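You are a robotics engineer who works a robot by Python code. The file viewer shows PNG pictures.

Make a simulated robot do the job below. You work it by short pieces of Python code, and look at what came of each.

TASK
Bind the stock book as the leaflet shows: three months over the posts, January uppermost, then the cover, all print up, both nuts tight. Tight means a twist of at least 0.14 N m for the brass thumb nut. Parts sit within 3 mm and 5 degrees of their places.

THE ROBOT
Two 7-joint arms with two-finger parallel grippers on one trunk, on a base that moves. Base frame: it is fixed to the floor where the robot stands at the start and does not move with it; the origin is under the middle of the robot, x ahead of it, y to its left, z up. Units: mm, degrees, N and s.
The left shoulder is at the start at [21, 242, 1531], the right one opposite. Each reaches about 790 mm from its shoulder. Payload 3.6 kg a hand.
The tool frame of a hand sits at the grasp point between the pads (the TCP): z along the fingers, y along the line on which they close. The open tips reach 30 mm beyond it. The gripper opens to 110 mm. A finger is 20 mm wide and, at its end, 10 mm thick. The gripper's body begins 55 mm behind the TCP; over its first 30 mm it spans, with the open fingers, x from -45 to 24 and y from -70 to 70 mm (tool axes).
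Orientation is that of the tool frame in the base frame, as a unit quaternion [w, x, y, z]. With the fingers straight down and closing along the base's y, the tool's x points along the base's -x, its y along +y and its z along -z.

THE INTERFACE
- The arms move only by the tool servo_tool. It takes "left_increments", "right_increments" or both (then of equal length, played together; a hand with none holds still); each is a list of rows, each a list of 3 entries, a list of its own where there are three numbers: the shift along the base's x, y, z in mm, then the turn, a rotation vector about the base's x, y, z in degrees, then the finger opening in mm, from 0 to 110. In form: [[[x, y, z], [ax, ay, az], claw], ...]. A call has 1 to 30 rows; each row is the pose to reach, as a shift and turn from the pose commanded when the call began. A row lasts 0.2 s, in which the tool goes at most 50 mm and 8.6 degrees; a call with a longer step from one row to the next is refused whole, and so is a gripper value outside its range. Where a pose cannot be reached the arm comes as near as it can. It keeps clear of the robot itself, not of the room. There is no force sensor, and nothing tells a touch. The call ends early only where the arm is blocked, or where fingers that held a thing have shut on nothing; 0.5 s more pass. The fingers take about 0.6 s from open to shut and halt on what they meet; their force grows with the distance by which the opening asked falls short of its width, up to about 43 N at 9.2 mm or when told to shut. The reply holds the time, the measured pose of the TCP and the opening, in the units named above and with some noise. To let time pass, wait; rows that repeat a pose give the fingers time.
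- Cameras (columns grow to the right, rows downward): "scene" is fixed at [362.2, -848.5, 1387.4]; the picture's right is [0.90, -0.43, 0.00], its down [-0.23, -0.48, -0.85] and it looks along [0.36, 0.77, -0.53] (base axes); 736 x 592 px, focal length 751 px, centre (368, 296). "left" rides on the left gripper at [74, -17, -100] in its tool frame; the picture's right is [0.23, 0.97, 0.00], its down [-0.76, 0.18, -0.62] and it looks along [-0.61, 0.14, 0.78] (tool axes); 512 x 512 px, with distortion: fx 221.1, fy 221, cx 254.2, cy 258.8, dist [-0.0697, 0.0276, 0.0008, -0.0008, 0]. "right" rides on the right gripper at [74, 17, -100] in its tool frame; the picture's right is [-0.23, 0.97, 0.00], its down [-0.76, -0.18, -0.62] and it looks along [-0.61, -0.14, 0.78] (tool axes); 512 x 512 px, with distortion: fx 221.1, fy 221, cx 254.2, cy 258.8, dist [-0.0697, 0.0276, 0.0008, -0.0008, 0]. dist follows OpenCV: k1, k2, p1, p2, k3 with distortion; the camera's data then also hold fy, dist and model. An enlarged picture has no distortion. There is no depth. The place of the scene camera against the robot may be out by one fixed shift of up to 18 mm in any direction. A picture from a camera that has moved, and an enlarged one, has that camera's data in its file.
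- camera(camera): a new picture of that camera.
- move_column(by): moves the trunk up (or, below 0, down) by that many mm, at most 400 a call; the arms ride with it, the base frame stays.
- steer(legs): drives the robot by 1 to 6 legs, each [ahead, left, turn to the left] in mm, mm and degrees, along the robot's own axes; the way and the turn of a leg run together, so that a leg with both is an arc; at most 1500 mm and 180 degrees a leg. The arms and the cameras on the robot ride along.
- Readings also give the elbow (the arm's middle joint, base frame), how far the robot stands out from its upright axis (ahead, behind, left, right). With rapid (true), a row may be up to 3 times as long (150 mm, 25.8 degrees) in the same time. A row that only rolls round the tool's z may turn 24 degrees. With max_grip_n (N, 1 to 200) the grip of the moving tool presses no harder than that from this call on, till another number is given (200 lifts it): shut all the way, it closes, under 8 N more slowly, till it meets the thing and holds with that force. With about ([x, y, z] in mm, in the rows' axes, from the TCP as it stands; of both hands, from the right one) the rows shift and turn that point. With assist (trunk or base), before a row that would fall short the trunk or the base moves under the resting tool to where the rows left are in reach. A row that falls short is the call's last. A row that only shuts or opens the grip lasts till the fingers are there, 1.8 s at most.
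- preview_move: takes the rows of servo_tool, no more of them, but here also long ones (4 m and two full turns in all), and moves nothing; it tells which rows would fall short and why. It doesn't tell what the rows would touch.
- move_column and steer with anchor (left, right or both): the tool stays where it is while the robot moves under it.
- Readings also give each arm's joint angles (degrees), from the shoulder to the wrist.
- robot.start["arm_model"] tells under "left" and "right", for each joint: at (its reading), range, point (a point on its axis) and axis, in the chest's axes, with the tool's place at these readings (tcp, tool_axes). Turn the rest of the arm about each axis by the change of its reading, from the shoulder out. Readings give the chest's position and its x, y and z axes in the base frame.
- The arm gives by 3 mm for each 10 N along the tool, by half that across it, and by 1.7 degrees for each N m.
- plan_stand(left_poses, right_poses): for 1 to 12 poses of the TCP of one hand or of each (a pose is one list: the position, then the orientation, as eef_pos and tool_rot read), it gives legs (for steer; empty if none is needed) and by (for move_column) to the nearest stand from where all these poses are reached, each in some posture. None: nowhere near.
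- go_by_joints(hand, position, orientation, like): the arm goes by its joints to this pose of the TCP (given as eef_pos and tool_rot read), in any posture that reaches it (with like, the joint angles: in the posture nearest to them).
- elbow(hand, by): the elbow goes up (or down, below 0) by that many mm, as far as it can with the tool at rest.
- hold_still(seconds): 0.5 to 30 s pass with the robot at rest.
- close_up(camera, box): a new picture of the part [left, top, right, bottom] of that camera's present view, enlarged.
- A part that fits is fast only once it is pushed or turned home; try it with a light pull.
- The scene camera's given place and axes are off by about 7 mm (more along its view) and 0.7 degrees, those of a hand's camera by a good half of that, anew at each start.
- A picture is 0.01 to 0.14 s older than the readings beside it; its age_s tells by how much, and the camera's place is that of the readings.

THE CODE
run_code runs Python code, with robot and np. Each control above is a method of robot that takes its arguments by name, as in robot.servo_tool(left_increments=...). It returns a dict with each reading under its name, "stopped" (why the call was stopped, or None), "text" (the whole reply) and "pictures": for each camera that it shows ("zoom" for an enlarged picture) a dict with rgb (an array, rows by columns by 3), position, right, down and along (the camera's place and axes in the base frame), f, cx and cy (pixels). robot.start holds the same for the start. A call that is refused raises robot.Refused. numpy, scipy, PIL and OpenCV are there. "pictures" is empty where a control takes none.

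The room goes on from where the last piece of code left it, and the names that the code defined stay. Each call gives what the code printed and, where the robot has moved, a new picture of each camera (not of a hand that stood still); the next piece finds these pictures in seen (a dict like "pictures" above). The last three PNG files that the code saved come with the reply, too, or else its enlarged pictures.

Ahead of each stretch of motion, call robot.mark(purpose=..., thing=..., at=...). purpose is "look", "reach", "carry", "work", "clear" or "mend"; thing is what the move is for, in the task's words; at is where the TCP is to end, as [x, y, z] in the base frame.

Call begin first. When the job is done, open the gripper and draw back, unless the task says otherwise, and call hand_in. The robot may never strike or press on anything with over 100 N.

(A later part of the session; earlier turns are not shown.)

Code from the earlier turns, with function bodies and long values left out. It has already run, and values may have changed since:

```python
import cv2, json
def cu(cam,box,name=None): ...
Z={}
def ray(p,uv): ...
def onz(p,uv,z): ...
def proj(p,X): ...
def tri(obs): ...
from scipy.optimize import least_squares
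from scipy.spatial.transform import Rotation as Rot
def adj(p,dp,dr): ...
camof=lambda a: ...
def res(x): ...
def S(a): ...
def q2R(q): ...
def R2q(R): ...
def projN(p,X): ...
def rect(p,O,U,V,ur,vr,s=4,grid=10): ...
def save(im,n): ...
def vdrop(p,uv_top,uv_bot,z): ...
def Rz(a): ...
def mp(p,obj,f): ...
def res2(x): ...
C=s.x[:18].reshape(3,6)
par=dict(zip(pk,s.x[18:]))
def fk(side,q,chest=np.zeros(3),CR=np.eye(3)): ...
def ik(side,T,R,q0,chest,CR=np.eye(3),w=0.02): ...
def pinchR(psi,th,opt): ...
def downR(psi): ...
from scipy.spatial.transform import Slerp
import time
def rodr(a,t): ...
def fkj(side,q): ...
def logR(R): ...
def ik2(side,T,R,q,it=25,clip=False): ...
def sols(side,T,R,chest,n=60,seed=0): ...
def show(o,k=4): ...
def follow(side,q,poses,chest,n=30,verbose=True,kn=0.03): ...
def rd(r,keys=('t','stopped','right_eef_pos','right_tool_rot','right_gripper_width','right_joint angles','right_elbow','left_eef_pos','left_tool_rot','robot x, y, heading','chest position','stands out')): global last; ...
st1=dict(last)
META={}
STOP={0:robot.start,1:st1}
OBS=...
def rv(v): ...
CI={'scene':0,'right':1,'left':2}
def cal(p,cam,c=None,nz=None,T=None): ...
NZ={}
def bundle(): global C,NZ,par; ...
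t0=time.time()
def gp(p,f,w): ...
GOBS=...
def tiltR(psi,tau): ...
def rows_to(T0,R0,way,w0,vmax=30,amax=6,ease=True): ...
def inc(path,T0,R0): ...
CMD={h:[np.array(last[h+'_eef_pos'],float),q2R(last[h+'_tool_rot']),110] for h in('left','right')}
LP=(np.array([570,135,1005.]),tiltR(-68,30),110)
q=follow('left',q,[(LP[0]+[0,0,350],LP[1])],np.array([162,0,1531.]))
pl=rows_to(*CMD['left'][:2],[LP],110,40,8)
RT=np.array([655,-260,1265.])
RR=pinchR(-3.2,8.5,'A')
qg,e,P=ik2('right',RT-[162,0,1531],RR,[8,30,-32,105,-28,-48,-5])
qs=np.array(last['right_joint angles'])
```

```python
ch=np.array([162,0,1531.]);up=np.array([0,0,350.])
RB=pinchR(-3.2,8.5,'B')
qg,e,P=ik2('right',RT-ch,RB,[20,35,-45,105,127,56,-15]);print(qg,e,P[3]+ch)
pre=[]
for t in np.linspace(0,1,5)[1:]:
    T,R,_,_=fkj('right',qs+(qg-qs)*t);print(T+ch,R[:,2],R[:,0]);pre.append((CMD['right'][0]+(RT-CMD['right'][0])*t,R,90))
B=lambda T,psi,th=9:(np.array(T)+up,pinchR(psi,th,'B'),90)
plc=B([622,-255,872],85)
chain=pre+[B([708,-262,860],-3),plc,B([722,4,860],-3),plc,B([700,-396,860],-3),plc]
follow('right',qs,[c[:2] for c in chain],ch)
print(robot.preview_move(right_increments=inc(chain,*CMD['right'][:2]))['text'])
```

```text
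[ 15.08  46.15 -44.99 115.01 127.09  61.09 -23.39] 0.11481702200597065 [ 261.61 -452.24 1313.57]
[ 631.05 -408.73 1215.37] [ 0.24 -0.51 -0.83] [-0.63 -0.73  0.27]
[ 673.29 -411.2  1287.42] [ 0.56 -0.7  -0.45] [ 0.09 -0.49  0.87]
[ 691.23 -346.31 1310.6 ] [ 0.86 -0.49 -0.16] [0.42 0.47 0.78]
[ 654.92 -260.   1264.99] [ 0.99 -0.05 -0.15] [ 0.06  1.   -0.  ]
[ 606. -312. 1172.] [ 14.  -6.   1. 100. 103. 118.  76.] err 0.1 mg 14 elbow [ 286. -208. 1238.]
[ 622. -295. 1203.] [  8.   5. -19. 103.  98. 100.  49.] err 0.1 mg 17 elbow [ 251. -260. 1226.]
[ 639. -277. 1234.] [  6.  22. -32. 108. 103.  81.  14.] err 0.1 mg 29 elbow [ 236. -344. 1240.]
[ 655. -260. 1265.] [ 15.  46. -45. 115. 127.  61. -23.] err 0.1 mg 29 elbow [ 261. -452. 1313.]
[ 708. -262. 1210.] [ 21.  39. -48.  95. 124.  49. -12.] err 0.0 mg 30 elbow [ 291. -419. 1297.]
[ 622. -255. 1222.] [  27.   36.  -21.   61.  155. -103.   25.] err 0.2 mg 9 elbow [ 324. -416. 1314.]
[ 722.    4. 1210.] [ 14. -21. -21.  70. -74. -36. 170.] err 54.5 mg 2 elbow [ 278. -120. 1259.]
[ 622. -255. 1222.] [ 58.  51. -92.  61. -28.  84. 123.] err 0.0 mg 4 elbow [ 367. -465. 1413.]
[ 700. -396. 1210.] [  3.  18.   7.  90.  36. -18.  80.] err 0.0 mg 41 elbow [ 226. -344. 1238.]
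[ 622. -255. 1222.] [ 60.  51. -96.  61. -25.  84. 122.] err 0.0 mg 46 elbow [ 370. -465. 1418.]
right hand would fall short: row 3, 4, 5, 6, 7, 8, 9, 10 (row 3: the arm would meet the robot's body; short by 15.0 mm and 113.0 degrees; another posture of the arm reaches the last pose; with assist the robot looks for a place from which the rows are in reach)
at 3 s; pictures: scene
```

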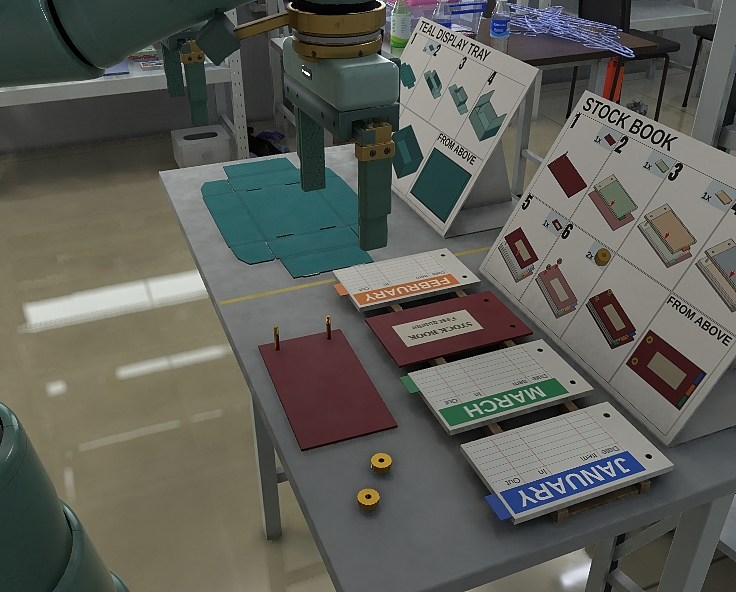

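```python
robot.mark(purpose='clear',thing='left hand, to wait above the bench beside the posts',at=LP[0].tolist())
r=robot.servo_tool(left_increments=inc(pl,*CMD['left'][:2]));rd(r,('stopped','left_eef_pos','left_tool_rot','left_joint angles','left_elbow'));CMD['left']=list(LP)
robot.mark(purpose='reach',thing='March',at=[655,-260,915])
qg,e,P=ik2('right',RT-ch,RR,[8,30,-32,105,-28,-48,-5])
try:
    r=robot.go_by_joints(hand='right',position=RT.tolist(),orientation=R2q(RR),like=qg.round(1).tolist());rd(r)
except robot.Refused as e: print('refused',e)
```

```text
stopped None
left_eef_pos [569.4, 134.3, 1005.5]
left_tool_rot [0.215, 0.542, 0.8, -0.144]
left_joint angles [15.2, 21.7, -36.2, 78.0, 67.4, -67.2, -30.4]
left_elbow [282.0, 341.8, 1251.6]
t 9.8
stopped None
right_eef_pos [654.4, -261.0, 1264.7]
right_tool_rot [0.448, -0.521, 0.55, -0.475]
right_gripper_width 109.6
right_joint angles [5.4, 36.5, -29.6, 115.2, -20.4, -52.1, -7.7]
right_elbow [227.5, -415.3, 1273.8]
left_eef_pos [569.7, 134.5, 1006.0]
left_tool_rot [0.217, 0.539, 0.801, -0.143]
robot x, y, heading [160.8, -2.5, 0.2]
chest position [161.5, -0.7, 1530.3]
stands out [534.0, 301.0, 417.0, 492.0]
at 10 s; pictures: scene, right, left
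```

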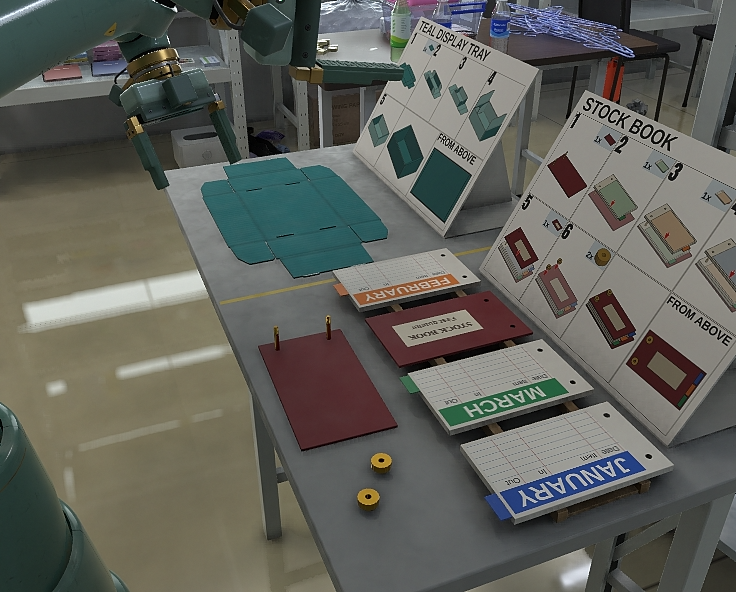

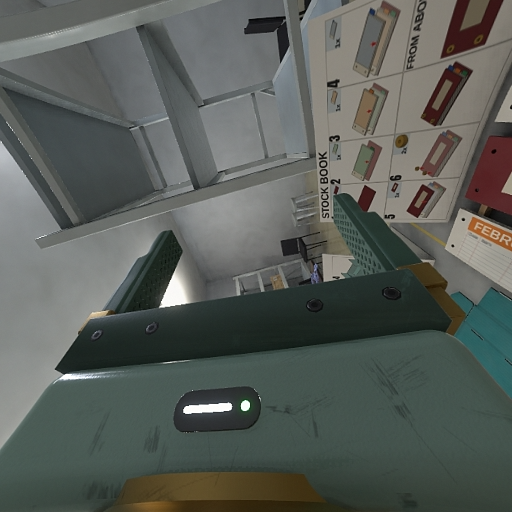

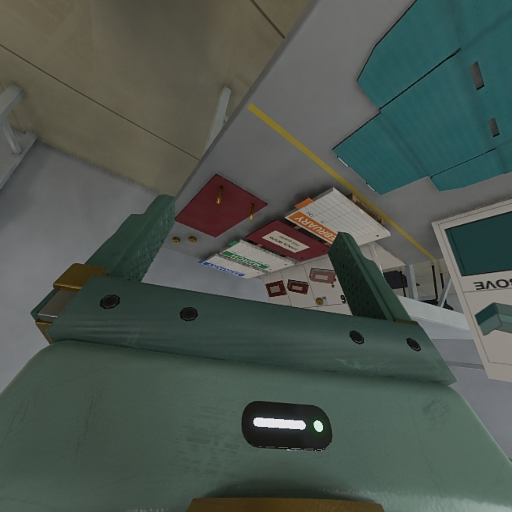

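```python
STOP[2]=dict(last)
CMD['right']=[RT.copy(),RR,110]
p=cu('right',[305,0,512,230]);save(np.ascontiguousarray(np.rot90(p['rgb'],-1)),'a.png')
Z['h2']=cu('scene',[180,0,420,130],'b.png');META['h2']=('scene',2)
A=lambda T,psi,th=9:(np.array(T)+up,pinchR(psi,th,'A'),90)
plc=A([622,-255,872],85)
chain=[A([708,-262,860],-3),plc,A([722,4,860],-3),plc,A([700,-396,860],-3),plc,A([715,-135,860],-3),plc]
print(robot.preview_move(right_increments=inc(chain,*CMD['right'][:2]))['text'])
```

```text
every row is in reach
at 10 s; pictures: scene, a.png, b.png
```

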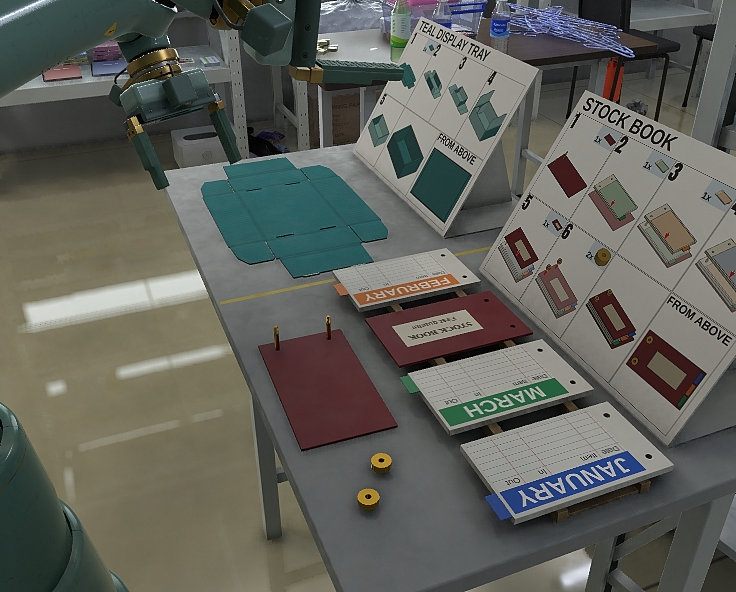

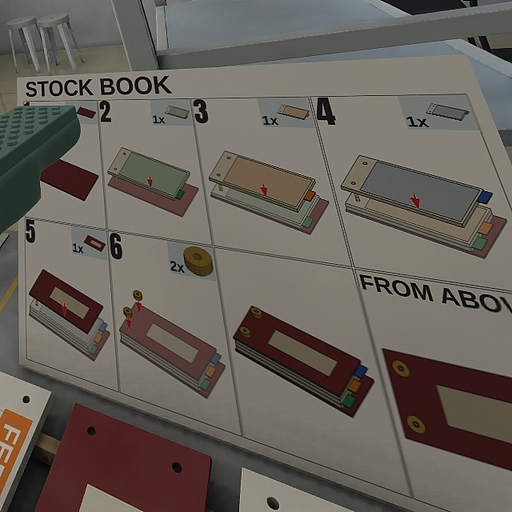

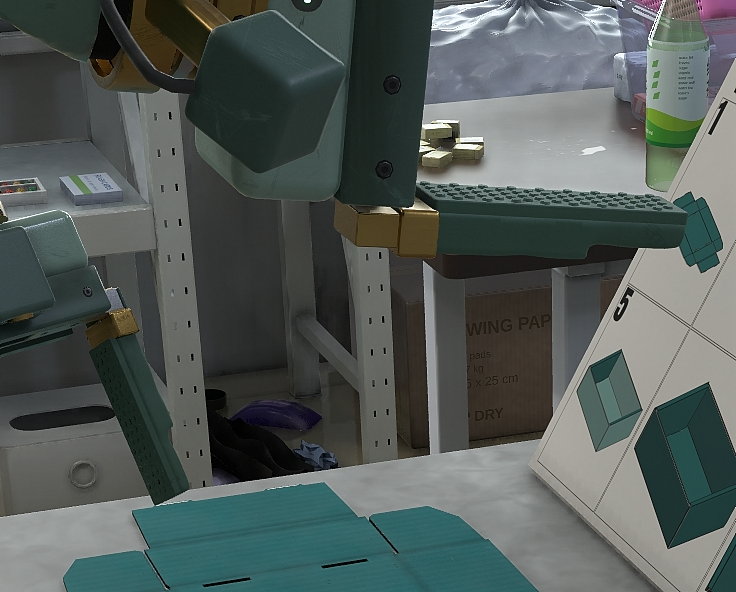

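```python
GOBS+=[('h2','right','s2',(392.5,84.5)),('h2','right','s3',(384.5,169.5))]
robot.mark(purpose='reach',thing='March',at=[655,-260,915])
r=robot.move_column(by=-230,anchor='left');rd(r);print(r['chest axes'],r['left_joint angles'])
```

```text
t 13.8
stopped None
right_eef_pos [655.5, -258.5, 1034.3]
right_tool_rot [0.448, -0.521, 0.551, -0.474]
right_gripper_width 109.6
right_joint angles [-0.3, 27.6, -18.5, 119.4, -19.1, -45.8, -23.3]
right_elbow [210.1, -379.0, 1016.3]
left_eef_pos [569.2, 135.1, 1007.2]
left_tool_rot [0.217, 0.54, 0.801, -0.143]
robot x, y, heading [160.8, -2.5, 0.2]
chest position [183.7, -0.8, 1300.2]
stands out [534.0, 301.0, 489.0, 449.0]
[[0.9979, 0.0, -0.065], [0.0, 1.0, -0.0001], [0.065, 0.0001, 0.9979]] [29.3, 36.5, -34.9, 119.5, 89.5, -102.3, 14.4]
at 14 s; pictures: scene, right
```

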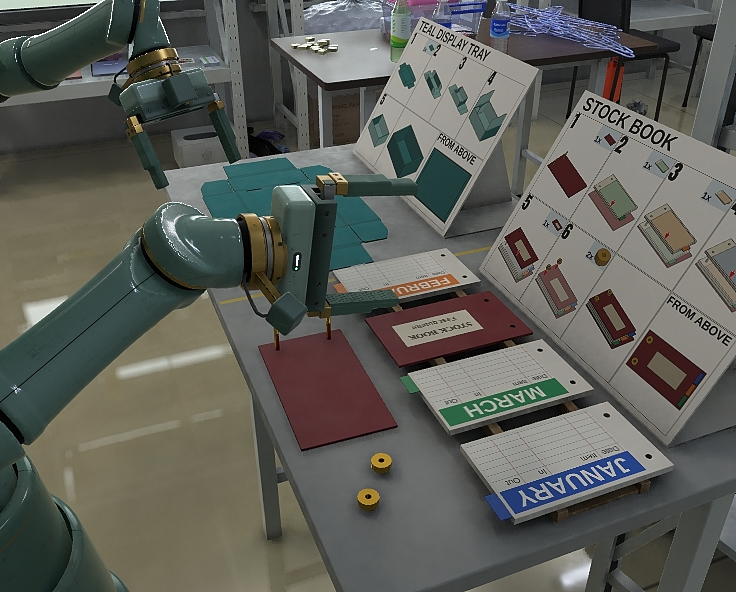

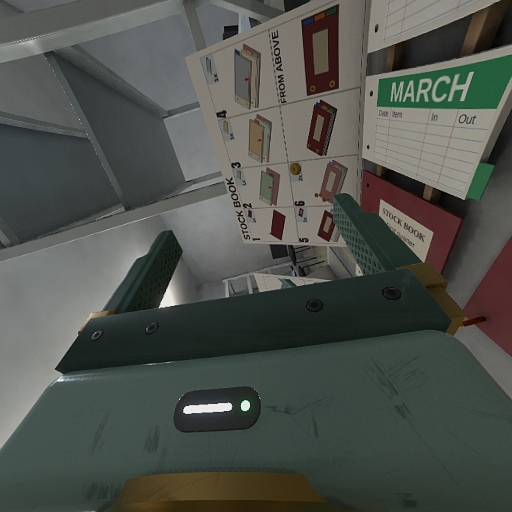

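```python
STOP[3]=dict(last)
def pic(name,cam,box,stop,fn=None):
    Z[name]=cu(cam,box,fn);META[name]=(cam,stop);return Z[name]
pic('h3','scene',[250,160,440,320],3,'a.png')
pic('r4','right',[350,35,512,235],3,'b.png')
pic('l2','left',[160,165,300,290],3,'c.png')
r=robot.move_column(by=-110,anchor='left');rd(r);print(r['chest axes'],r['left_joint angles'])
```

```text
t 16.1
stopped None
right_eef_pos [655.5, -260.9, 924.2]
right_tool_rot [0.448, -0.521, 0.55, -0.474]
right_gripper_width 109.6
right_joint angles [-2.6, 23.0, -13.3, 124.4, -18.1, -43.0, -31.5]
right_elbow [206.6, -355.8, 899.6]
left_eef_pos [567.4, 134.6, 1006.1]
left_tool_rot [0.217, 0.539, 0.801, -0.143]
robot x, y, heading [160.8, -2.5, 0.2]
chest position [212.6, 0.4, 1190.9]
stands out [535.0, 301.0, 516.0, 425.0]
[[0.9895, 0.0, -0.1446], [0.0, 1.0, 0.0], [0.1446, 0.0, 0.9895]] [50.4, 42.7, -36.9, 131.4, 109.6, -112.9, 36.5]
at 16 s; pictures: scene, right, a.png, b.png, c.png
```

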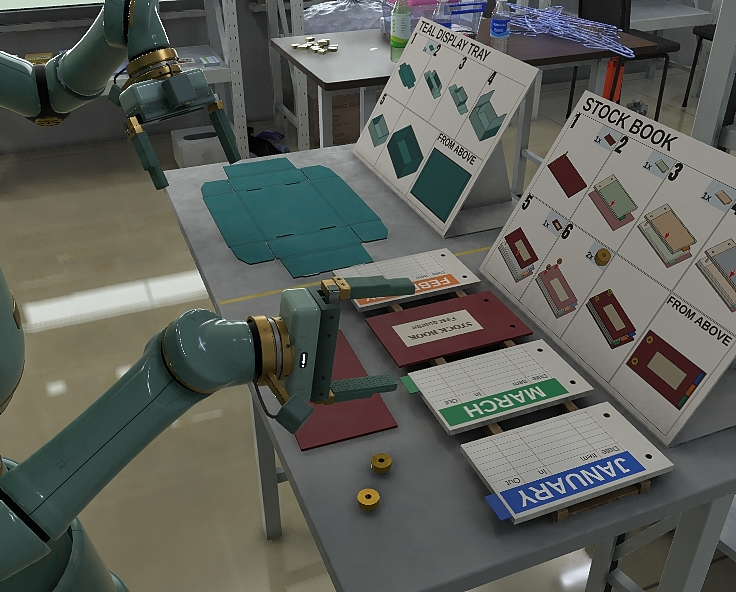

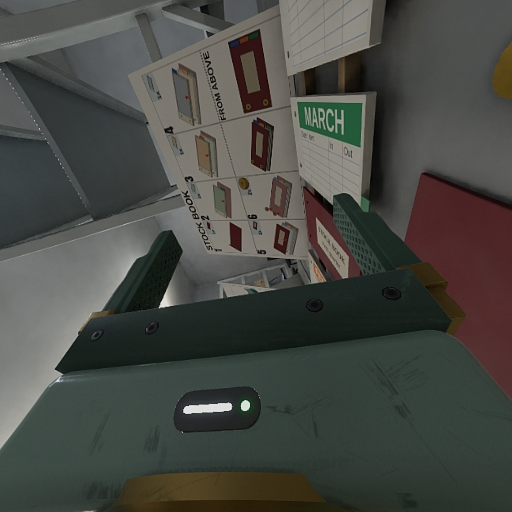

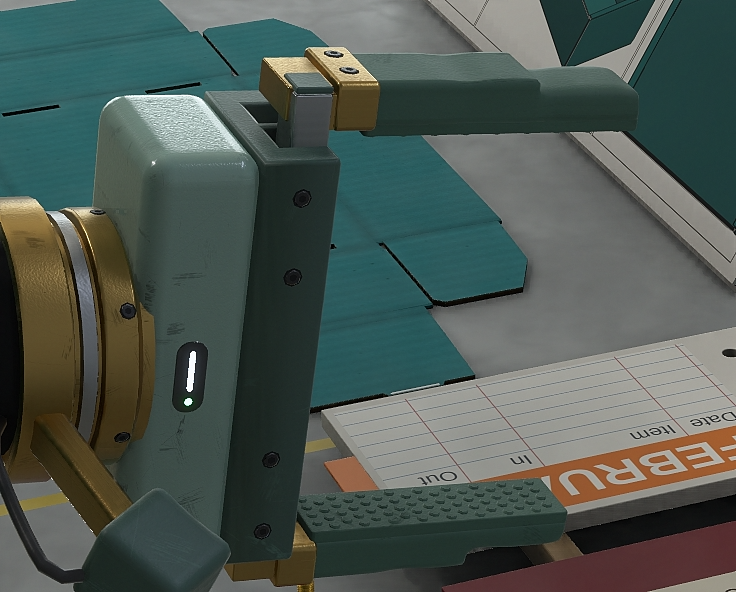

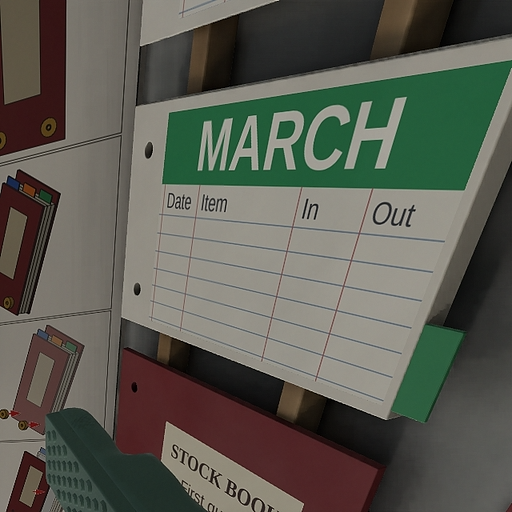

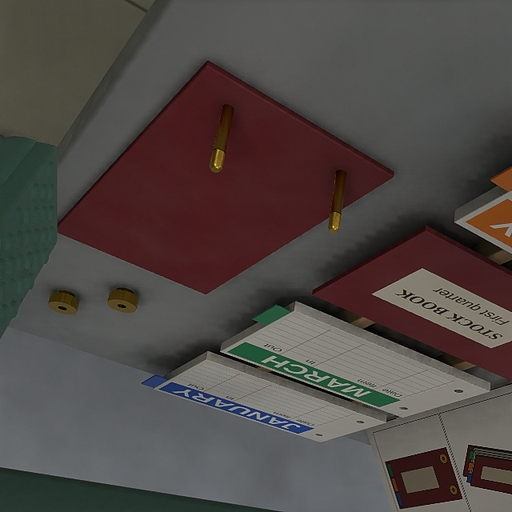

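```python
STOP[4]=dict(last)
GOBS+=[('h3','right','s0',(302,198.5)),('h3','right','s1',(293,277)),('h3','right','s2',(271,459.5)),('h3','right','s3',(262.5,531)),('h3','right','led',(188,402))]
OBS=[o for o in OBS if o[:3] not in [('l1','mar','nl'),('r3','feb','nr'),('l0','base','tr')]]
OBS+=[('r4','mar','hr',(149,149.5)),('r4','mar','hl',(137,289)),('r4','mar','fr',(136,106)),('r4','mar','fl',(121,317)),('r4','mar','nl',(387,419)),('r4','cov','hr',(134.5,387)),('r4','cov','nr',(379,469)),
('l2','base','fl',(208,65)),('l2','base','fr',(394,176)),('l2','base','nr',(206,293.5)),('l2','base','tl',(215.5,169)),('l2','base','tr',(334,227.5)),('l2','nA','',(63,307)),('l2','nB','',(122.5,305)),('l2','mar','hl',(458.5,391)),('l2','mar','hr',(404,408)),('l2','jan','hr',(318.5,435)),('l2','jan','hl',(361,421.5))]
pic('h4','scene',[270,265,430,425],4,'a.png')
pic('r5','right',[275,20,445,215],4,'b.png')
pic('l3','left',[150,165,300,315],4,'c.png')
```

```text
at 16 s; pictures: a.png, b.png, c.png
```

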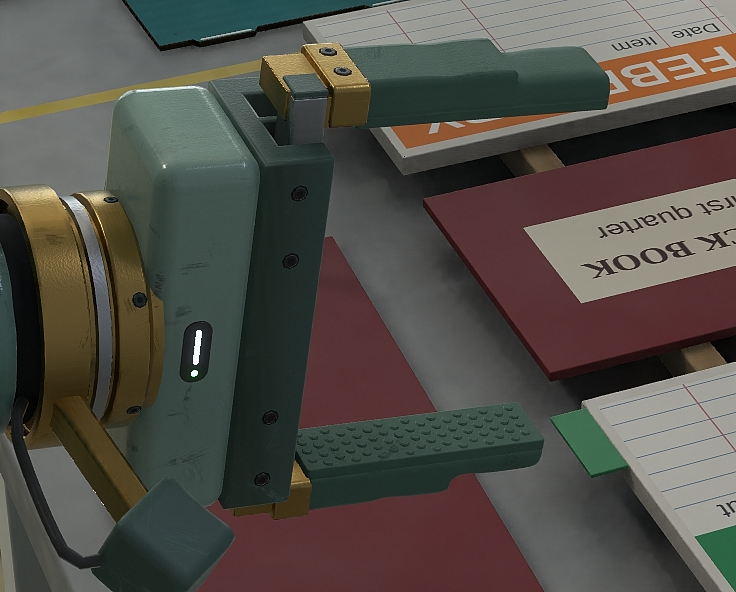

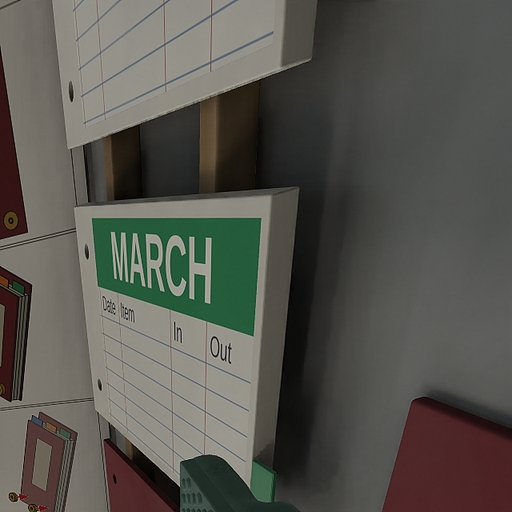

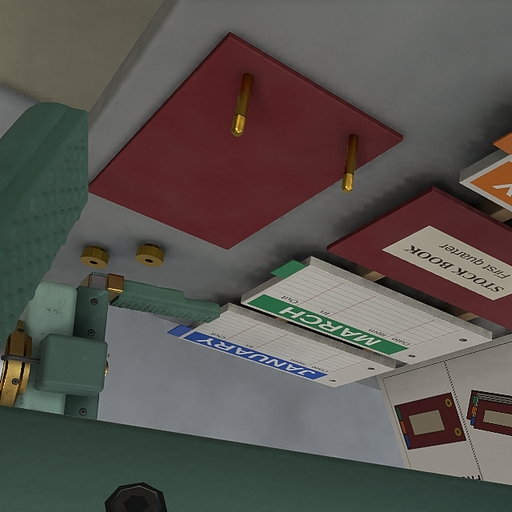

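```python
GOBS+=[('h4','right','s0',(299.5,193)),('h4','right','s1',(291,261)),('h4','right','s2',(270,418)),('h4','right','s3',(262,480)),('h4','right','led',(194,373))]
OBS+=[('r5','mar','hr',(87,252)),('r5','mar','hl',(100,385)),('r5','mar','fr',(74,207)),('r5','mar','nr',(273,195)),('r5','jan','nl',(280,68)),('r5','jan','hl',(71.5,91)),('r5','jan','fl',(68,149)),('r5','base','nr',(414,399)),('r5','cov','hr',(115,478)),
('l3','base','fl',(230,36)),('l3','base','fr',(403,139)),('l3','base','nr',(227,249)),('l3','base','nl',(88,190)),('l3','base','tl',(237,133.5)),('l3','base','tr',(347,187.5)),('l3','nA','',(94.5,262)),('l3','nB','',(149.5,260)),('l3','mar','hl',(462,340)),('l3','mar','hr',(411,356)),('l3','jan','hr',(331.5,381)),('l3','jan','hl',(371,368))]
bundle()
def K(a):
    m=META[a];return cal(Z[a],m[0],C,NZ.get(m),None if m[0]=='scene' else np.array(STOP[m[1]][m[0]+'_eef_pos']))
print('thick',vdrop(K('hole'),(649,369),(630,450),par['zm']),vdrop(K('r5'),(273,195),(299,187),par['zm']),vdrop(K('r5'),(280,68),(312,59),par['zm']))
print('rail',vdrop(K('railend'),(534,324),(522,418),par['zm']-8),vdrop(K('railend'),(627,294),(611,387),par['zm']-8))
# near rail's front face in r5: top edge and bottom edge
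a=onz(K('r5'),(217,150),par['zm']-8);o,d=ray(K('r5'),(258,140));n=Rz(-3.2)[:,0];print(a,o+d*((a-o)@n)/(d@n))
print('board',vdrop(K('base'),(616,476),(615,484),par['zb']),vdrop(K('cov'),(171,436),(171,444),par['zc']))
for k in ['mar','feb','jan','cov']: print(k,(mp(par,k,'nl')+mp(par,k,'nr'))/2)
print([mp(par,'base',f) for f in ['nl','nr','fr','fl','tl','tr']])
```

```text
[[10.89  6.74 -7.73 -0.02  0.15  0.15]
 [ 3.84  0.96 -3.51  0.24 -0.26 -0.09]
 [-3.16 -1.57 -1.06 -0.16 -0.4  -0.14]] 121.60262898825417
[0.76 0.82 0.61 0.04 0.05 0.06 0.17 0.23 0.32 0.07 0.06 0.06 0.18 0.26
 0.36 0.06 0.06 0.07]
zm=820.1(0.4) zc=816.0(0.5) zb=802.0(0.4) hp=36.0(0.3) zn=810.5(0.5) Wm=109.7(0.2) Lm=174.2(0.3) em=15.9(0.2) Wc=113.4(0.2) Lc=175.0(0.4) ec=17.5(0.2) Lb=190.3(0.3) hs=70.1(0.2) jan_x=886.3(0.6) jan_y=-407.9(0.5) jan_a=-3.2(0.1) mar_x=893.4(0.6) mar_y=-273.9(0.4) mar_a=-3.1(0.1) feb_x=907.7(0.6) feb_y=-6.2(0.5) feb_a=-3.1(0.1) cov_x=900.7(0.7) cov_y=-140.2(0.5) cov_a=-3.1(0.1) base_x=638.7(0.3) base_y=-75.0(0.3) base_a=85.0(0.1) nA_x=599.4(0.4) nA_y=-359.5(0.4) nB_x=633.4(0.4) nB_y=-319.4(0.4) sx=23.3(0.2) sy1=25.3(0.1) sy2=46.2(0.1) sz=-63.8(0.3) lx=24.7(0.4) ly=6.5(0.2) lz=-88.0(0.3) px=9.7(0.2)
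('left', 0) [ 0.09 -0.55  0.01 -0.09 -0.02 -0.02]
('left', 1) [ 0.1  -0.38 -0.23  0.04  0.04 -0.07]
('left', 3) [ 1.08  0.14  0.03  0.03 -0.01  0.03]
('left', 4) [ 0.2   0.18  0.32 -0.   -0.01  0.06]
('right', 0) [ 0.1  -0.31 -0.07 -0.05 -0.03 -0.03]
('right', 1) [-0.21 -0.05  0.25 -0.02  0.08  0.1 ]
('right', 2) [-0.11  0.12  0.35 -0.    0.02 -0.01]
('right', 3) [-0.59  0.06 -0.65  0.05  0.    0.07]
('right', 4) [-0.39  1.04 -0.09  0.09 -0.04  0.02]
('l0', 'base', 'fr', (396, 312)) [-2.61 -0.18]
('l0', 'jan', 'nl', (100, 285)) [-1.46  2.31]
('l2', 'base', 'tr', (334, 227.5)) [0.48 2.31]
('r5', 'base', 'nr', (414, 399)) [1.55 2.48]
('l3', 'base', 'nl', (88, 190)) [-2.59 -0.06]
('l3', 'base', 'tr', (347, 187.5)) [0.36 2.59]
('t1', 'right', 'd+', (117, 329)) [-2.32 -4.06]
('t2', 'right', 'c-', (313, 91)) [ 2.43 -1.83]
('t2', 'right', 'd-', (409, 268)) [ 2.9  -0.66]
thick (array([ 899.53, -463.5 ,  820.09]), np.float64(7.7061565756263875)) (array([ 716.16, -319.25,  820.09]), np.float64(6.906758741271494)) (array([ 715.8 , -343.47,  820.09]), np.float64(7.602790666094092))
rail (array([ 756.83, -459.01,  812.09]), np.float64(14.30087515015741)) (array([ 768.34, -459.89,  812.09]), np.float64(14.255624508904726))
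[ 762.68 -332.74  812.09] [ 762.71 -332.18  798.8 ]
board (array([ 678.69, -269.67,  801.97]), np.float64(3.0481479248968446)) (array([ 722.31, -187.51,  815.95]), np.float64(3.1768166234191795))
mar [ 719.49 -264.47  820.09]
feb [733.8    3.11 820.09]
jan [ 712.4  -398.14  820.09]
cov [ 725.91 -130.7   815.95]
[array([ 565.74, -259.72,  801.97]), array([ 678.74, -269.52,  801.97]), array([696.7 , -62.46, 801.97]), array([583.7 , -52.66, 801.97]), array([603.75, -71.98, 838.  ]), array([673.61, -78.04, 838.  ])]
at 16 s; pictures: none, as the robot has not moved
```

```python
CMD['right']=[np.array([655.2,-260.3,924.4]),RR,110]
LOG=[]
def play(path,hand='right',quiet=False,**kw):
    T0,R0,_=CMD[hand];r=robot.servo_tool(**{hand+'_increments':inc(path,T0,R0)},**kw)
    global last;last=r
    CMD[hand]=[np.array(path[-1][0],float),path[-1][1],path[-1][2]]
    dT=np.array(r[hand+'_eef_pos'])-CMD[hand][0];dR=np.degrees(logR(q2R(r[hand+'_tool_rot'])@CMD[hand][1].T));LOG.append((hand,CMD[hand][0],dT,dR))
    if not quiet: print('t',r['t'],'rows',len(path),'stopped',r['stopped'],'pos',r[hand+'_eef_pos'],'dT',dT,'dR',dR,'w',r[hand+'_gripper_width'],'q',r[hand+'_joint angles'],'elbow',r[hand+'_elbow'],'chest',r['chest position'])
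    if r['stopped']: print(r['text'])
    return r
def go(way,hand='right',vmax=30,amax=6,**kw):
    return play(rows_to(CMD[hand][0],CMD[hand][1],way,CMD[hand][2],vmax,amax),hand,**kw)
def stop():
    n=max(STOP)+1;STOP[n]=dict(last);return n
ZU=812.5
def edge(k): E=(mp(par,k,'nl')+mp(par,k,'nr'))/2;E[2]=ZU;return E
def under(E,psi,th,w,s,g):
    R=pinchR(psi,th,'A');return (E-R@np.array([0,w/2-g,30-s]),R,w)
E=edge('mar');pre=under(E,-3.1,8.5,80,-6,-1.0);print(pre[0])
robot.mark(purpose='reach',thing='March',at=under(E,-3.1,8.5,80,17,0.7)[0].round(1).tolist())
go([pre],vmax=22)
n=stop()
pic('h5','scene',[370,360,490,450],n,'a.png')
p=pic('r6','right',[270,130,390,250],n);save(np.ascontiguousarray(np.rot90(p['rgb'],-1)),'b.png')
p=pic('l4','left',[200,215,260,275],n,'c.png')
```

```text
[ 689.99 -262.88  858.37]
t 17.5 rows 5 stopped None pos [690.3, -263.4, 858.3] dT [ 0.31 -0.52 -0.07] dR [-0.12 -0.01 -0.11] w 80.2 q [1.1, 16.7, -12.2, 106.8, -32.4, -27.7, -28.4] elbow [222.1, -327.6, 889.4] chest [212.8, 0.4, 1190.8]
at 17 s; pictures: scene, right, a.png, b.png, c.png
```

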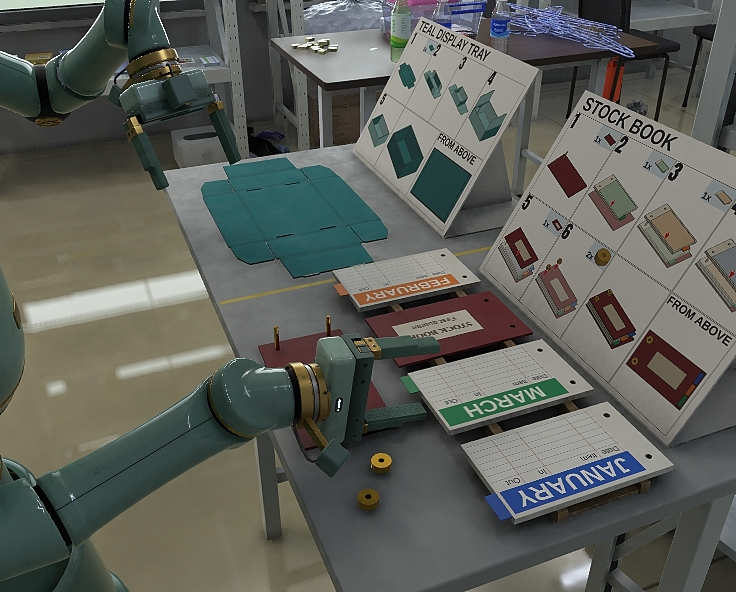

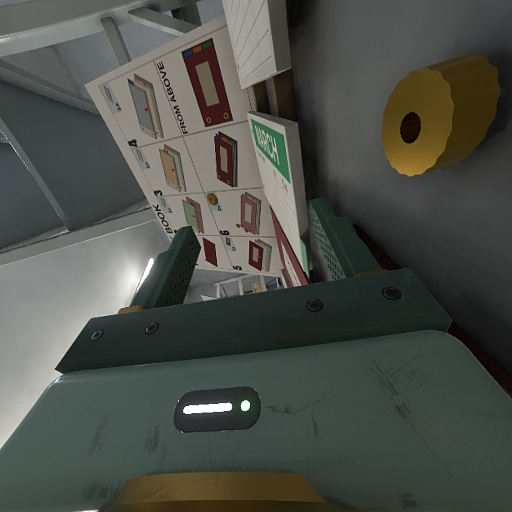

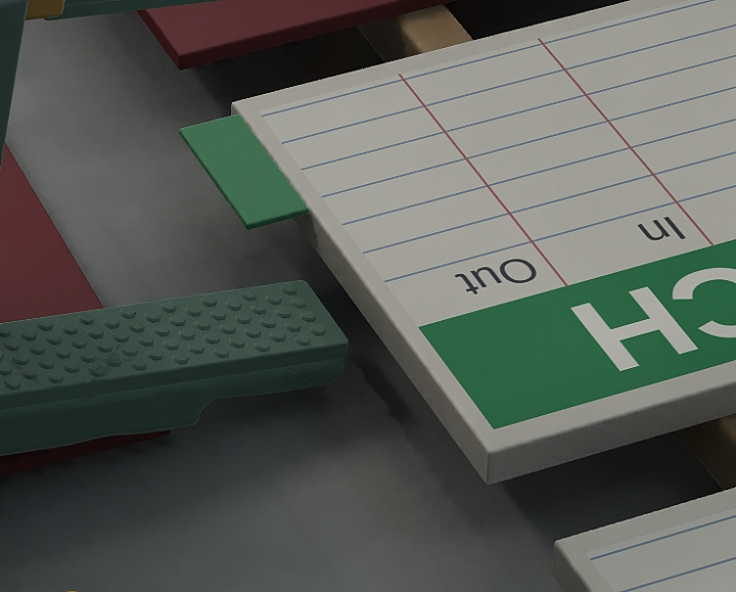

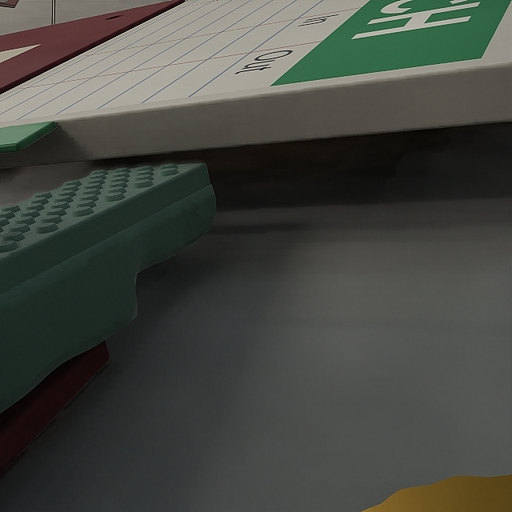

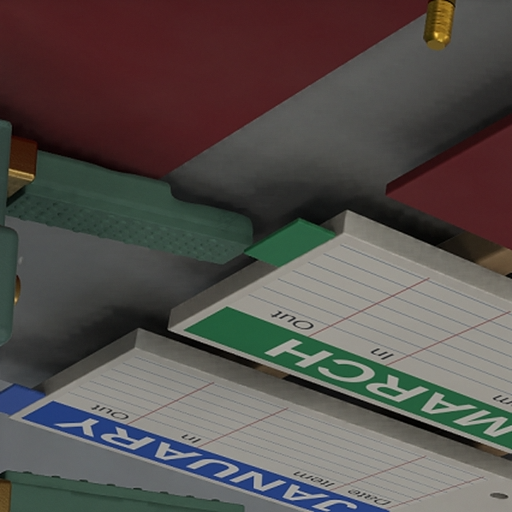

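```python
def ov(p,lines,s=1.5,gam=0.6):
    im=cv2.resize((255*(p['rgb']/255.)**gam).astype(np.uint8),None,fx=s,fy=s,interpolation=cv2.INTER_CUBIC)
    for L,col in lines:
        uv=projN(p,np.array(L))*s
        cv2.polylines(im,[np.round(uv*16).astype(np.int32)],False,col,1,cv2.LINE_AA,4)
    return im
def pose(h='right',r=None):
    r=last if r is None else r
    return np.array(r[h+'_eef_pos'],float),q2R(r[h+'_tool_rot'])
def fingerlines(T,R,w):
    pad=[(10,w/2,-40),(10,w/2,30),(-10,w/2,30),(-10,w/2,-40)];pr=[(10,w/2,30),(10,w/2+10,30),(10,w/2+10,2),(10,w/2+14,2),(10,w/2+14,-45)]
    return [(T+np.array(a)@R.T,(255,255,0)) for a in(pad,pr)]
def sheetlines(k,th=7.6):
    c=np.array([mp(par,k,f) for f in['fl','nl','nr','fr','fl']]);return [(c,(255,0,0)),(c[:4]-[0,0,th],(255,0,255))]
L=fingerlines(*pose(),80.2)+sheetlines('mar')+sheetlines('base',3.5)[:1]
save(ov(K('h5'),L),'a.png');save(np.ascontiguousarray(np.rot90(ov(K('r6'),L[:4]),-1)),'b.png');save(np.ascontiguousarray(np.rot90(ov(K('l4'),L),2)),'c.png')
unrot=lambda u,v:(v,512-u)
print(tri([(K('h5'),(349,341)),(K('r6'),unrot(206,163)),(K('l4'),(223,264))]),pose()[0]+pose()[1]@[9.7,40.1,29.7])
print(tri([(K('h5'),(303,279)),(K('r6'),unrot(95,171))]),pose()[0]+pose()[1]@[-9.7,40.1,29.7])
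print(tri([(K('h5'),(490,485)),(K('r5'),(299,187))]),mp(par,'mar','nr'))
o,d=ray(K('r6'),unrot(250,143));nn=Rz(-3.1)[:,0];print(o+d*((E-o)@nn)/(d@nn))
```

```text
(array([ 712.96, -274.04,  812.05]), [0.6, 0.6, 0.4]) [ 713.17 -274.49  814.28]
(array([ 715.  , -253.07,  811.2 ]), [0.4, 0.4]) [ 714.26 -255.12  814.24]
(array([ 717.27, -319.28,  812.46]), [0.1, 0.1]) [ 716.53 -319.25  820.09]
[ 718.69 -279.28  812.22]
at 17 s; pictures: a.png, b.png, c.png
```

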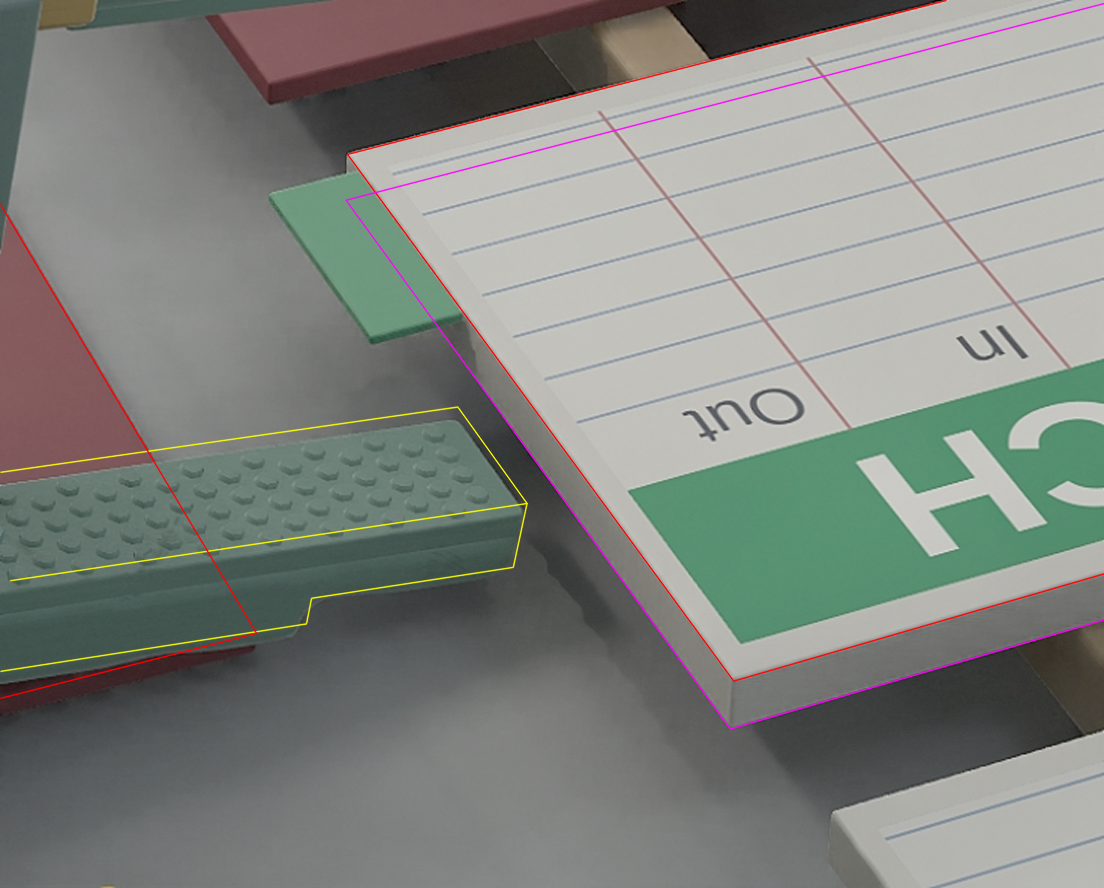

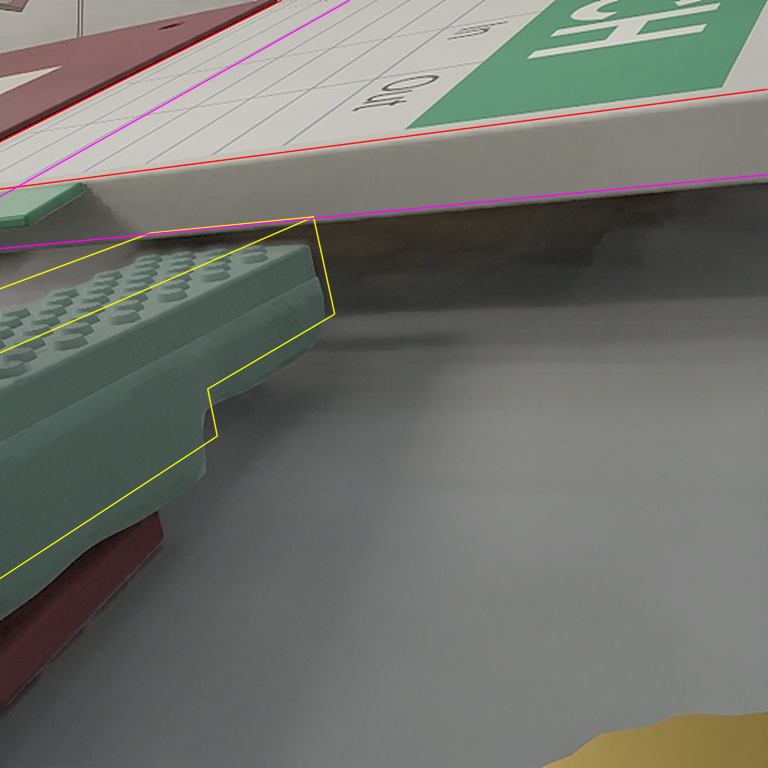

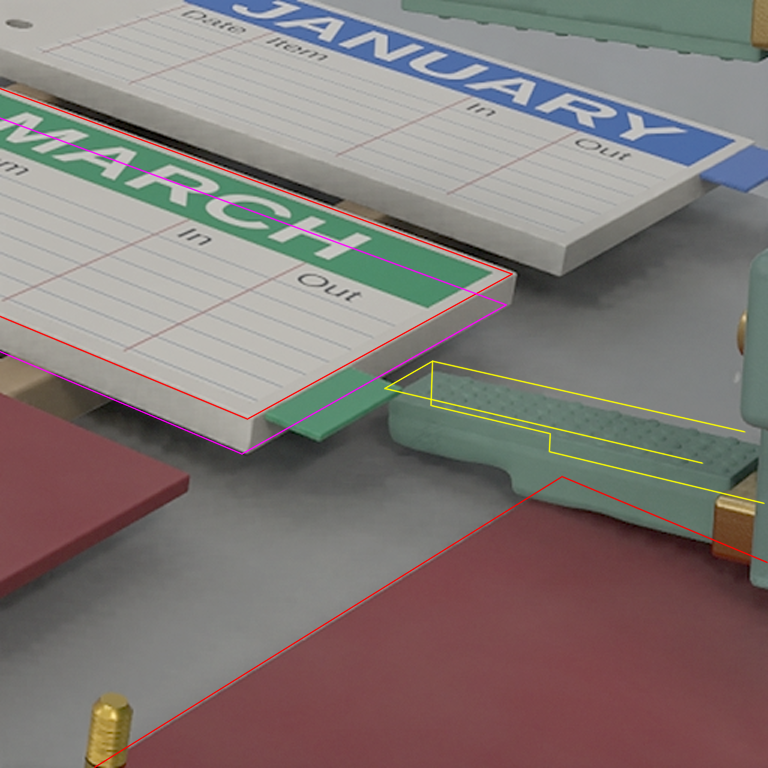

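```python
par['py']=1.0
def gp(p,f,w):
    h=w/2+p['py']
    return np.array({'s0':(p['sx'],-p['sy2'],p['sz']),'s1':(p['sx'],-p['sy1'],p['sz']),'s2':(p['sx'],p['sy1'],p['sz']),'s3':(p['sx'],p['sy2'],p['sz']),'led':(p['lx'],p['ly'],p['lz']),
      'tip+':(0,h,30),'tip-':(0,-h,30),'out-':(0,-h-8.5,29.3),'c+':(p['px'],h,29.6),'c-':(p['px'],-h,29.6),'d+':(-p['px'],h,29.6),'d-':(-p['px'],-h,29.6)}[f],float)
GOBS+=[('h5','right','c+',(349,341)),('h5','right','d+',(303,279)),('r6','right','c+',unrot(206,163)),('l4','right','c+',(223,264))]
OBS+=[('l4','base','tr',(437,45)),('l4','mar','nr',(167,329)),('l4','mar','nl',(345,233)),('l4','jan','nl',(137,348)),('l4','jan','hl',(499,496))]
pic('r7','right',[230,40,410,220],n,'a.png')
pic('h6','scene',[300,325,450,455],n,'b.png')
bundle()
L=fingerlines(*pose(),80.2+2*par['py'])+sheetlines('mar')
save(np.ascontiguousarray(np.rot90(ov(K('r6'),L[:4]),-1)),'c.png')
```

```text
[[10.07  5.86 -7.06 -0.01  0.16  0.13]
 [ 3.88  1.13 -4.65  0.25 -0.29 -0.08]
 [-3.11 -1.42 -2.06 -0.15 -0.41 -0.14]] 119.74973844549451
[0.77 0.81 0.64 0.04 0.04 0.05 0.17 0.22 0.37 0.06 0.05 0.06 0.17 0.24
 0.4  0.05 0.06 0.07]
zm=820.1(0.4) zc=816.1(0.4) zb=802.1(0.3) hp=36.2(0.2) zn=810.6(0.4) Wm=109.9(0.2) Lm=174.3(0.3) em=16.0(0.2) Wc=113.6(0.2) Lc=175.2(0.4) ec=17.6(0.2) Lb=190.5(0.3) hs=70.2(0.2) jan_x=886.0(0.5) jan_y=-408.4(0.5) jan_a=-3.2(0.1) mar_x=893.1(0.5) mar_y=-274.2(0.4) mar_a=-3.1(0.1) feb_x=907.6(0.5) feb_y=-6.2(0.5) feb_a=-3.1(0.1) cov_x=900.4(0.6) cov_y=-140.4(0.5) cov_a=-3.1(0.1) base_x=638.2(0.3) base_y=-75.1(0.3) base_a=85.0(0.1) nA_x=598.7(0.4) nA_y=-359.9(0.4) nB_x=632.8(0.4) nB_y=-319.8(0.4) sx=23.7(0.2) sy1=25.4(0.1) sy2=46.3(0.1) sz=-64.6(0.3) lx=25.0(0.3) ly=6.5(0.2) lz=-88.8(0.3) px=9.7(0.1) py=1.2(0.2)
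('left', 0) [-0.   -0.44 -0.02 -0.06  0.   -0.02]
('left', 1) [ 0.06 -0.27 -0.27  0.07  0.04 -0.08]
('left', 3) [ 0.92 -0.04  0.13  0.01  0.    0.02]
('left', 4) [ 0.09  0.02  0.42 -0.02  0.01  0.04]
('left', 5) [ 0.02  0.23 -0.15  0.   -0.01  0.02]
('right', 0) [-0.15 -0.23  0.06 -0.09 -0.01 -0.05]
('right', 1) [-0.3  -0.21 -0.01 -0.03  0.07  0.09]
('right', 2) [ 0.12  0.1   0.82 -0.01  0.03 -0.  ]
('right', 3) [-0.33  0.14 -0.44  0.06  0.01  0.07]
('right', 4) [-0.1   1.23 -0.02  0.09 -0.05  0.03]
('right', 5) [-0.07 -0.05 -0.3  -0.    0.01 -0.  ]
('l0', 'base', 'fr', (396, 312)) [-2.54 -0.2 ]
('l0', 'jan', 'nl', (100, 285)) [-1.36  2.34]
('r4', 'mar', 'nl', (387, 419)) [0.84 2.33]
('l2', 'base', 'tr', (334, 227.5)) [0.21 2.68]
('r5', 'base', 'nr', (414, 399)) [1.19 2.47]
('l3', 'base', 'nl', (88, 190)) [-2.46 -0.13]
('l3', 'base', 'tr', (347, 187.5)) [0.07 2.94]
('t1', 'right', 'd+', (117, 329)) [ 0.44 -4.67]
('r6', 'right', 'c+', (163, 306)) [-3.89 -0.36]
at 17 s; pictures: a.png, b.png, c.png
```

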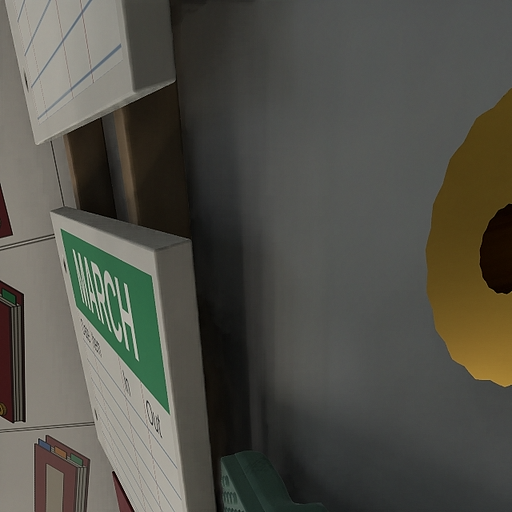

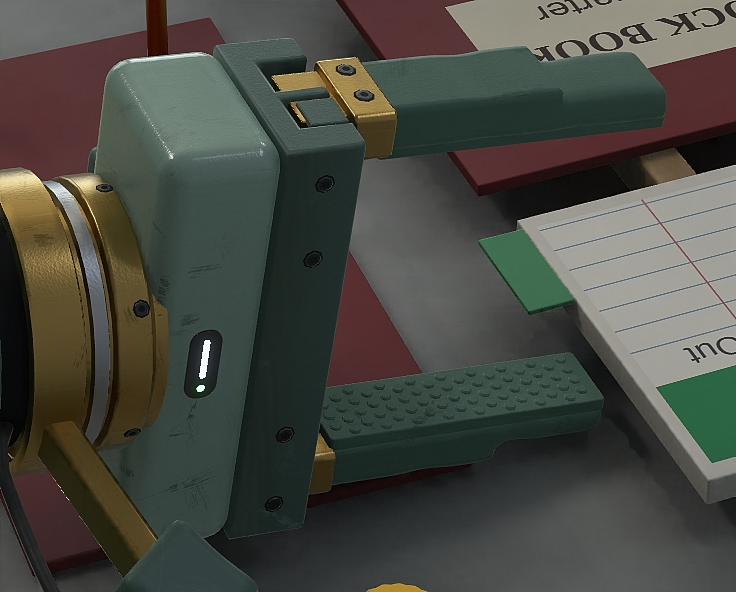

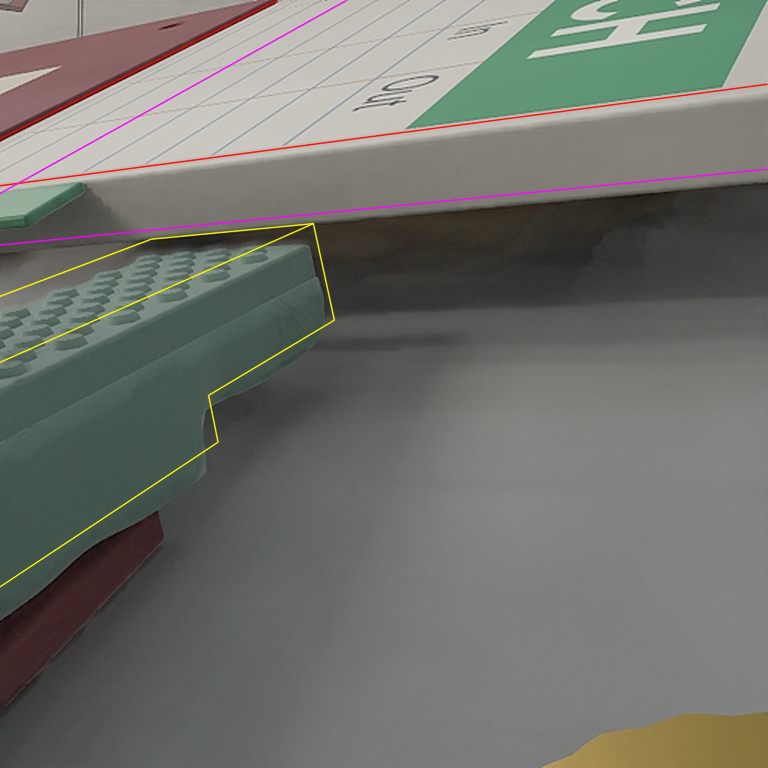

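```python
def totool(a,uv,x):
    m=META[a];T,R=pose('right',STOP[m[1]]);o,d=ray(cal(Z[a],m[0]),uv);o=R.T@(o-T);d=R.T@d;return o+d*(x-o[0])/d[0]
print(totool('t1',(112,101),9.7),totool('t1',(117,329),-9.7),totool('t2',(313,91),9.7),totool('t2',(409,268),-9.7))
print(totool('r6',unrot(206,163),9.7),totool('r7',(221,457),9.7))
pic('t3','right',[295,185,355,245],n,'a.png');pic('t4','right',[155,215,215,275],n,'b.png')
for k in ['t1','t2','r6','r7','t3','t4']:print(k,Z[k]['f'],Z[k]['cx'],Z[k]['cy'])
for a,l in [('h4',[(299.5,193),(262,480),(544,434),(607,106)]),('h6',[(324.5,183.5),(274,504),(604,400),(664,126)])]:
    print(a,[totool(a,uv,x) for uv,x in zip(l,[23.7,23.7,9.7,9.7])])
```

```text
[ 9.7  55.63 29.32] [-9.7  55.34 27.51] [  9.7  -56.1   29.24] [ -9.7  -56.32  29.6 ]
[ 9.7  42.92 28.33] [ 9.7  43.05 28.51]
t1 1789.0 -536.2 620.0
t2 1823.4 1002.1 330.6
r6 900.6 -64.5 547.4
r7 593.4 70.7 616.5
t3 1820.8 -337.0 624.0
t4 1843.5 839.5 373.3
h4 [array([ 23.7 , -46.88, -65.16]), array([ 23.7 ,  45.7 , -65.16]), array([ 9.7 , 53.61, 28.92]), array([  9.7 , -57.37,  29.29])]
h6 [array([ 23.7 , -45.18, -64.94]), array([ 23.7 ,  47.17, -64.75]), array([ 9.7 , 42.69, 29.85]), array([  9.7 , -39.85,  30.19])]
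at 17 s; pictures: a.png, b.png
```

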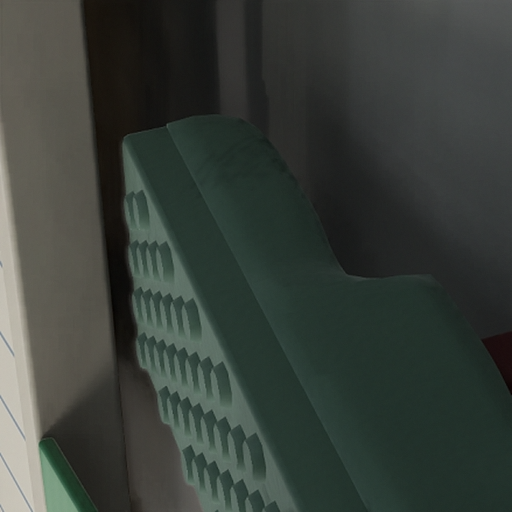

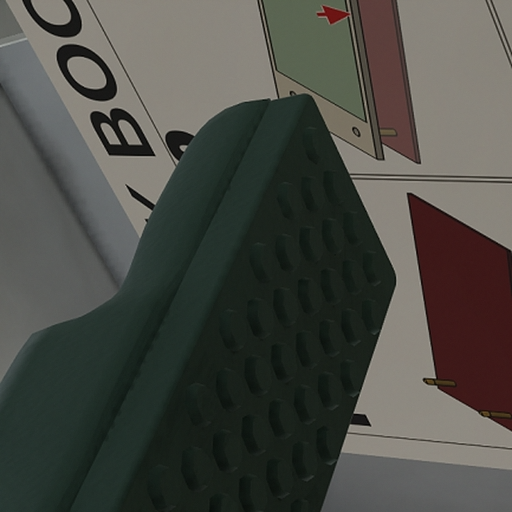

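```python
print(totool('t3',(122,137),9.7),totool('t4',(310,96),9.7),totool('t4',(396,280),-9.7))
print('w110 level',totool('r5',(181,461),9.7),totool('r4',(46,413),9.7),'down',totool('r2',(458,210),9.7),totool('r3',(138,317),9.7))
print([totool('t3',uv,x) for uv,x in [((243,121),8),((345,272),9),((432,278),10.5)]])
```

```text
[ 9.7  42.82 28.18] [  9.7  -38.83  28.01] [ -9.7  -39.09  28.34]
w110 level [ 9.7  57.71 33.94] [ 9.7  57.8  36.13] down [ 9.7  55.72 29.81] [ 9.7  55.5  29.15]
[array([ 8.  , 52.37, 29.97]), array([ 9.  , 52.53,  2.95]), array([10.5 , 56.37, -2.36])]
at 17 s; pictures: none, as the robot has not moved
```

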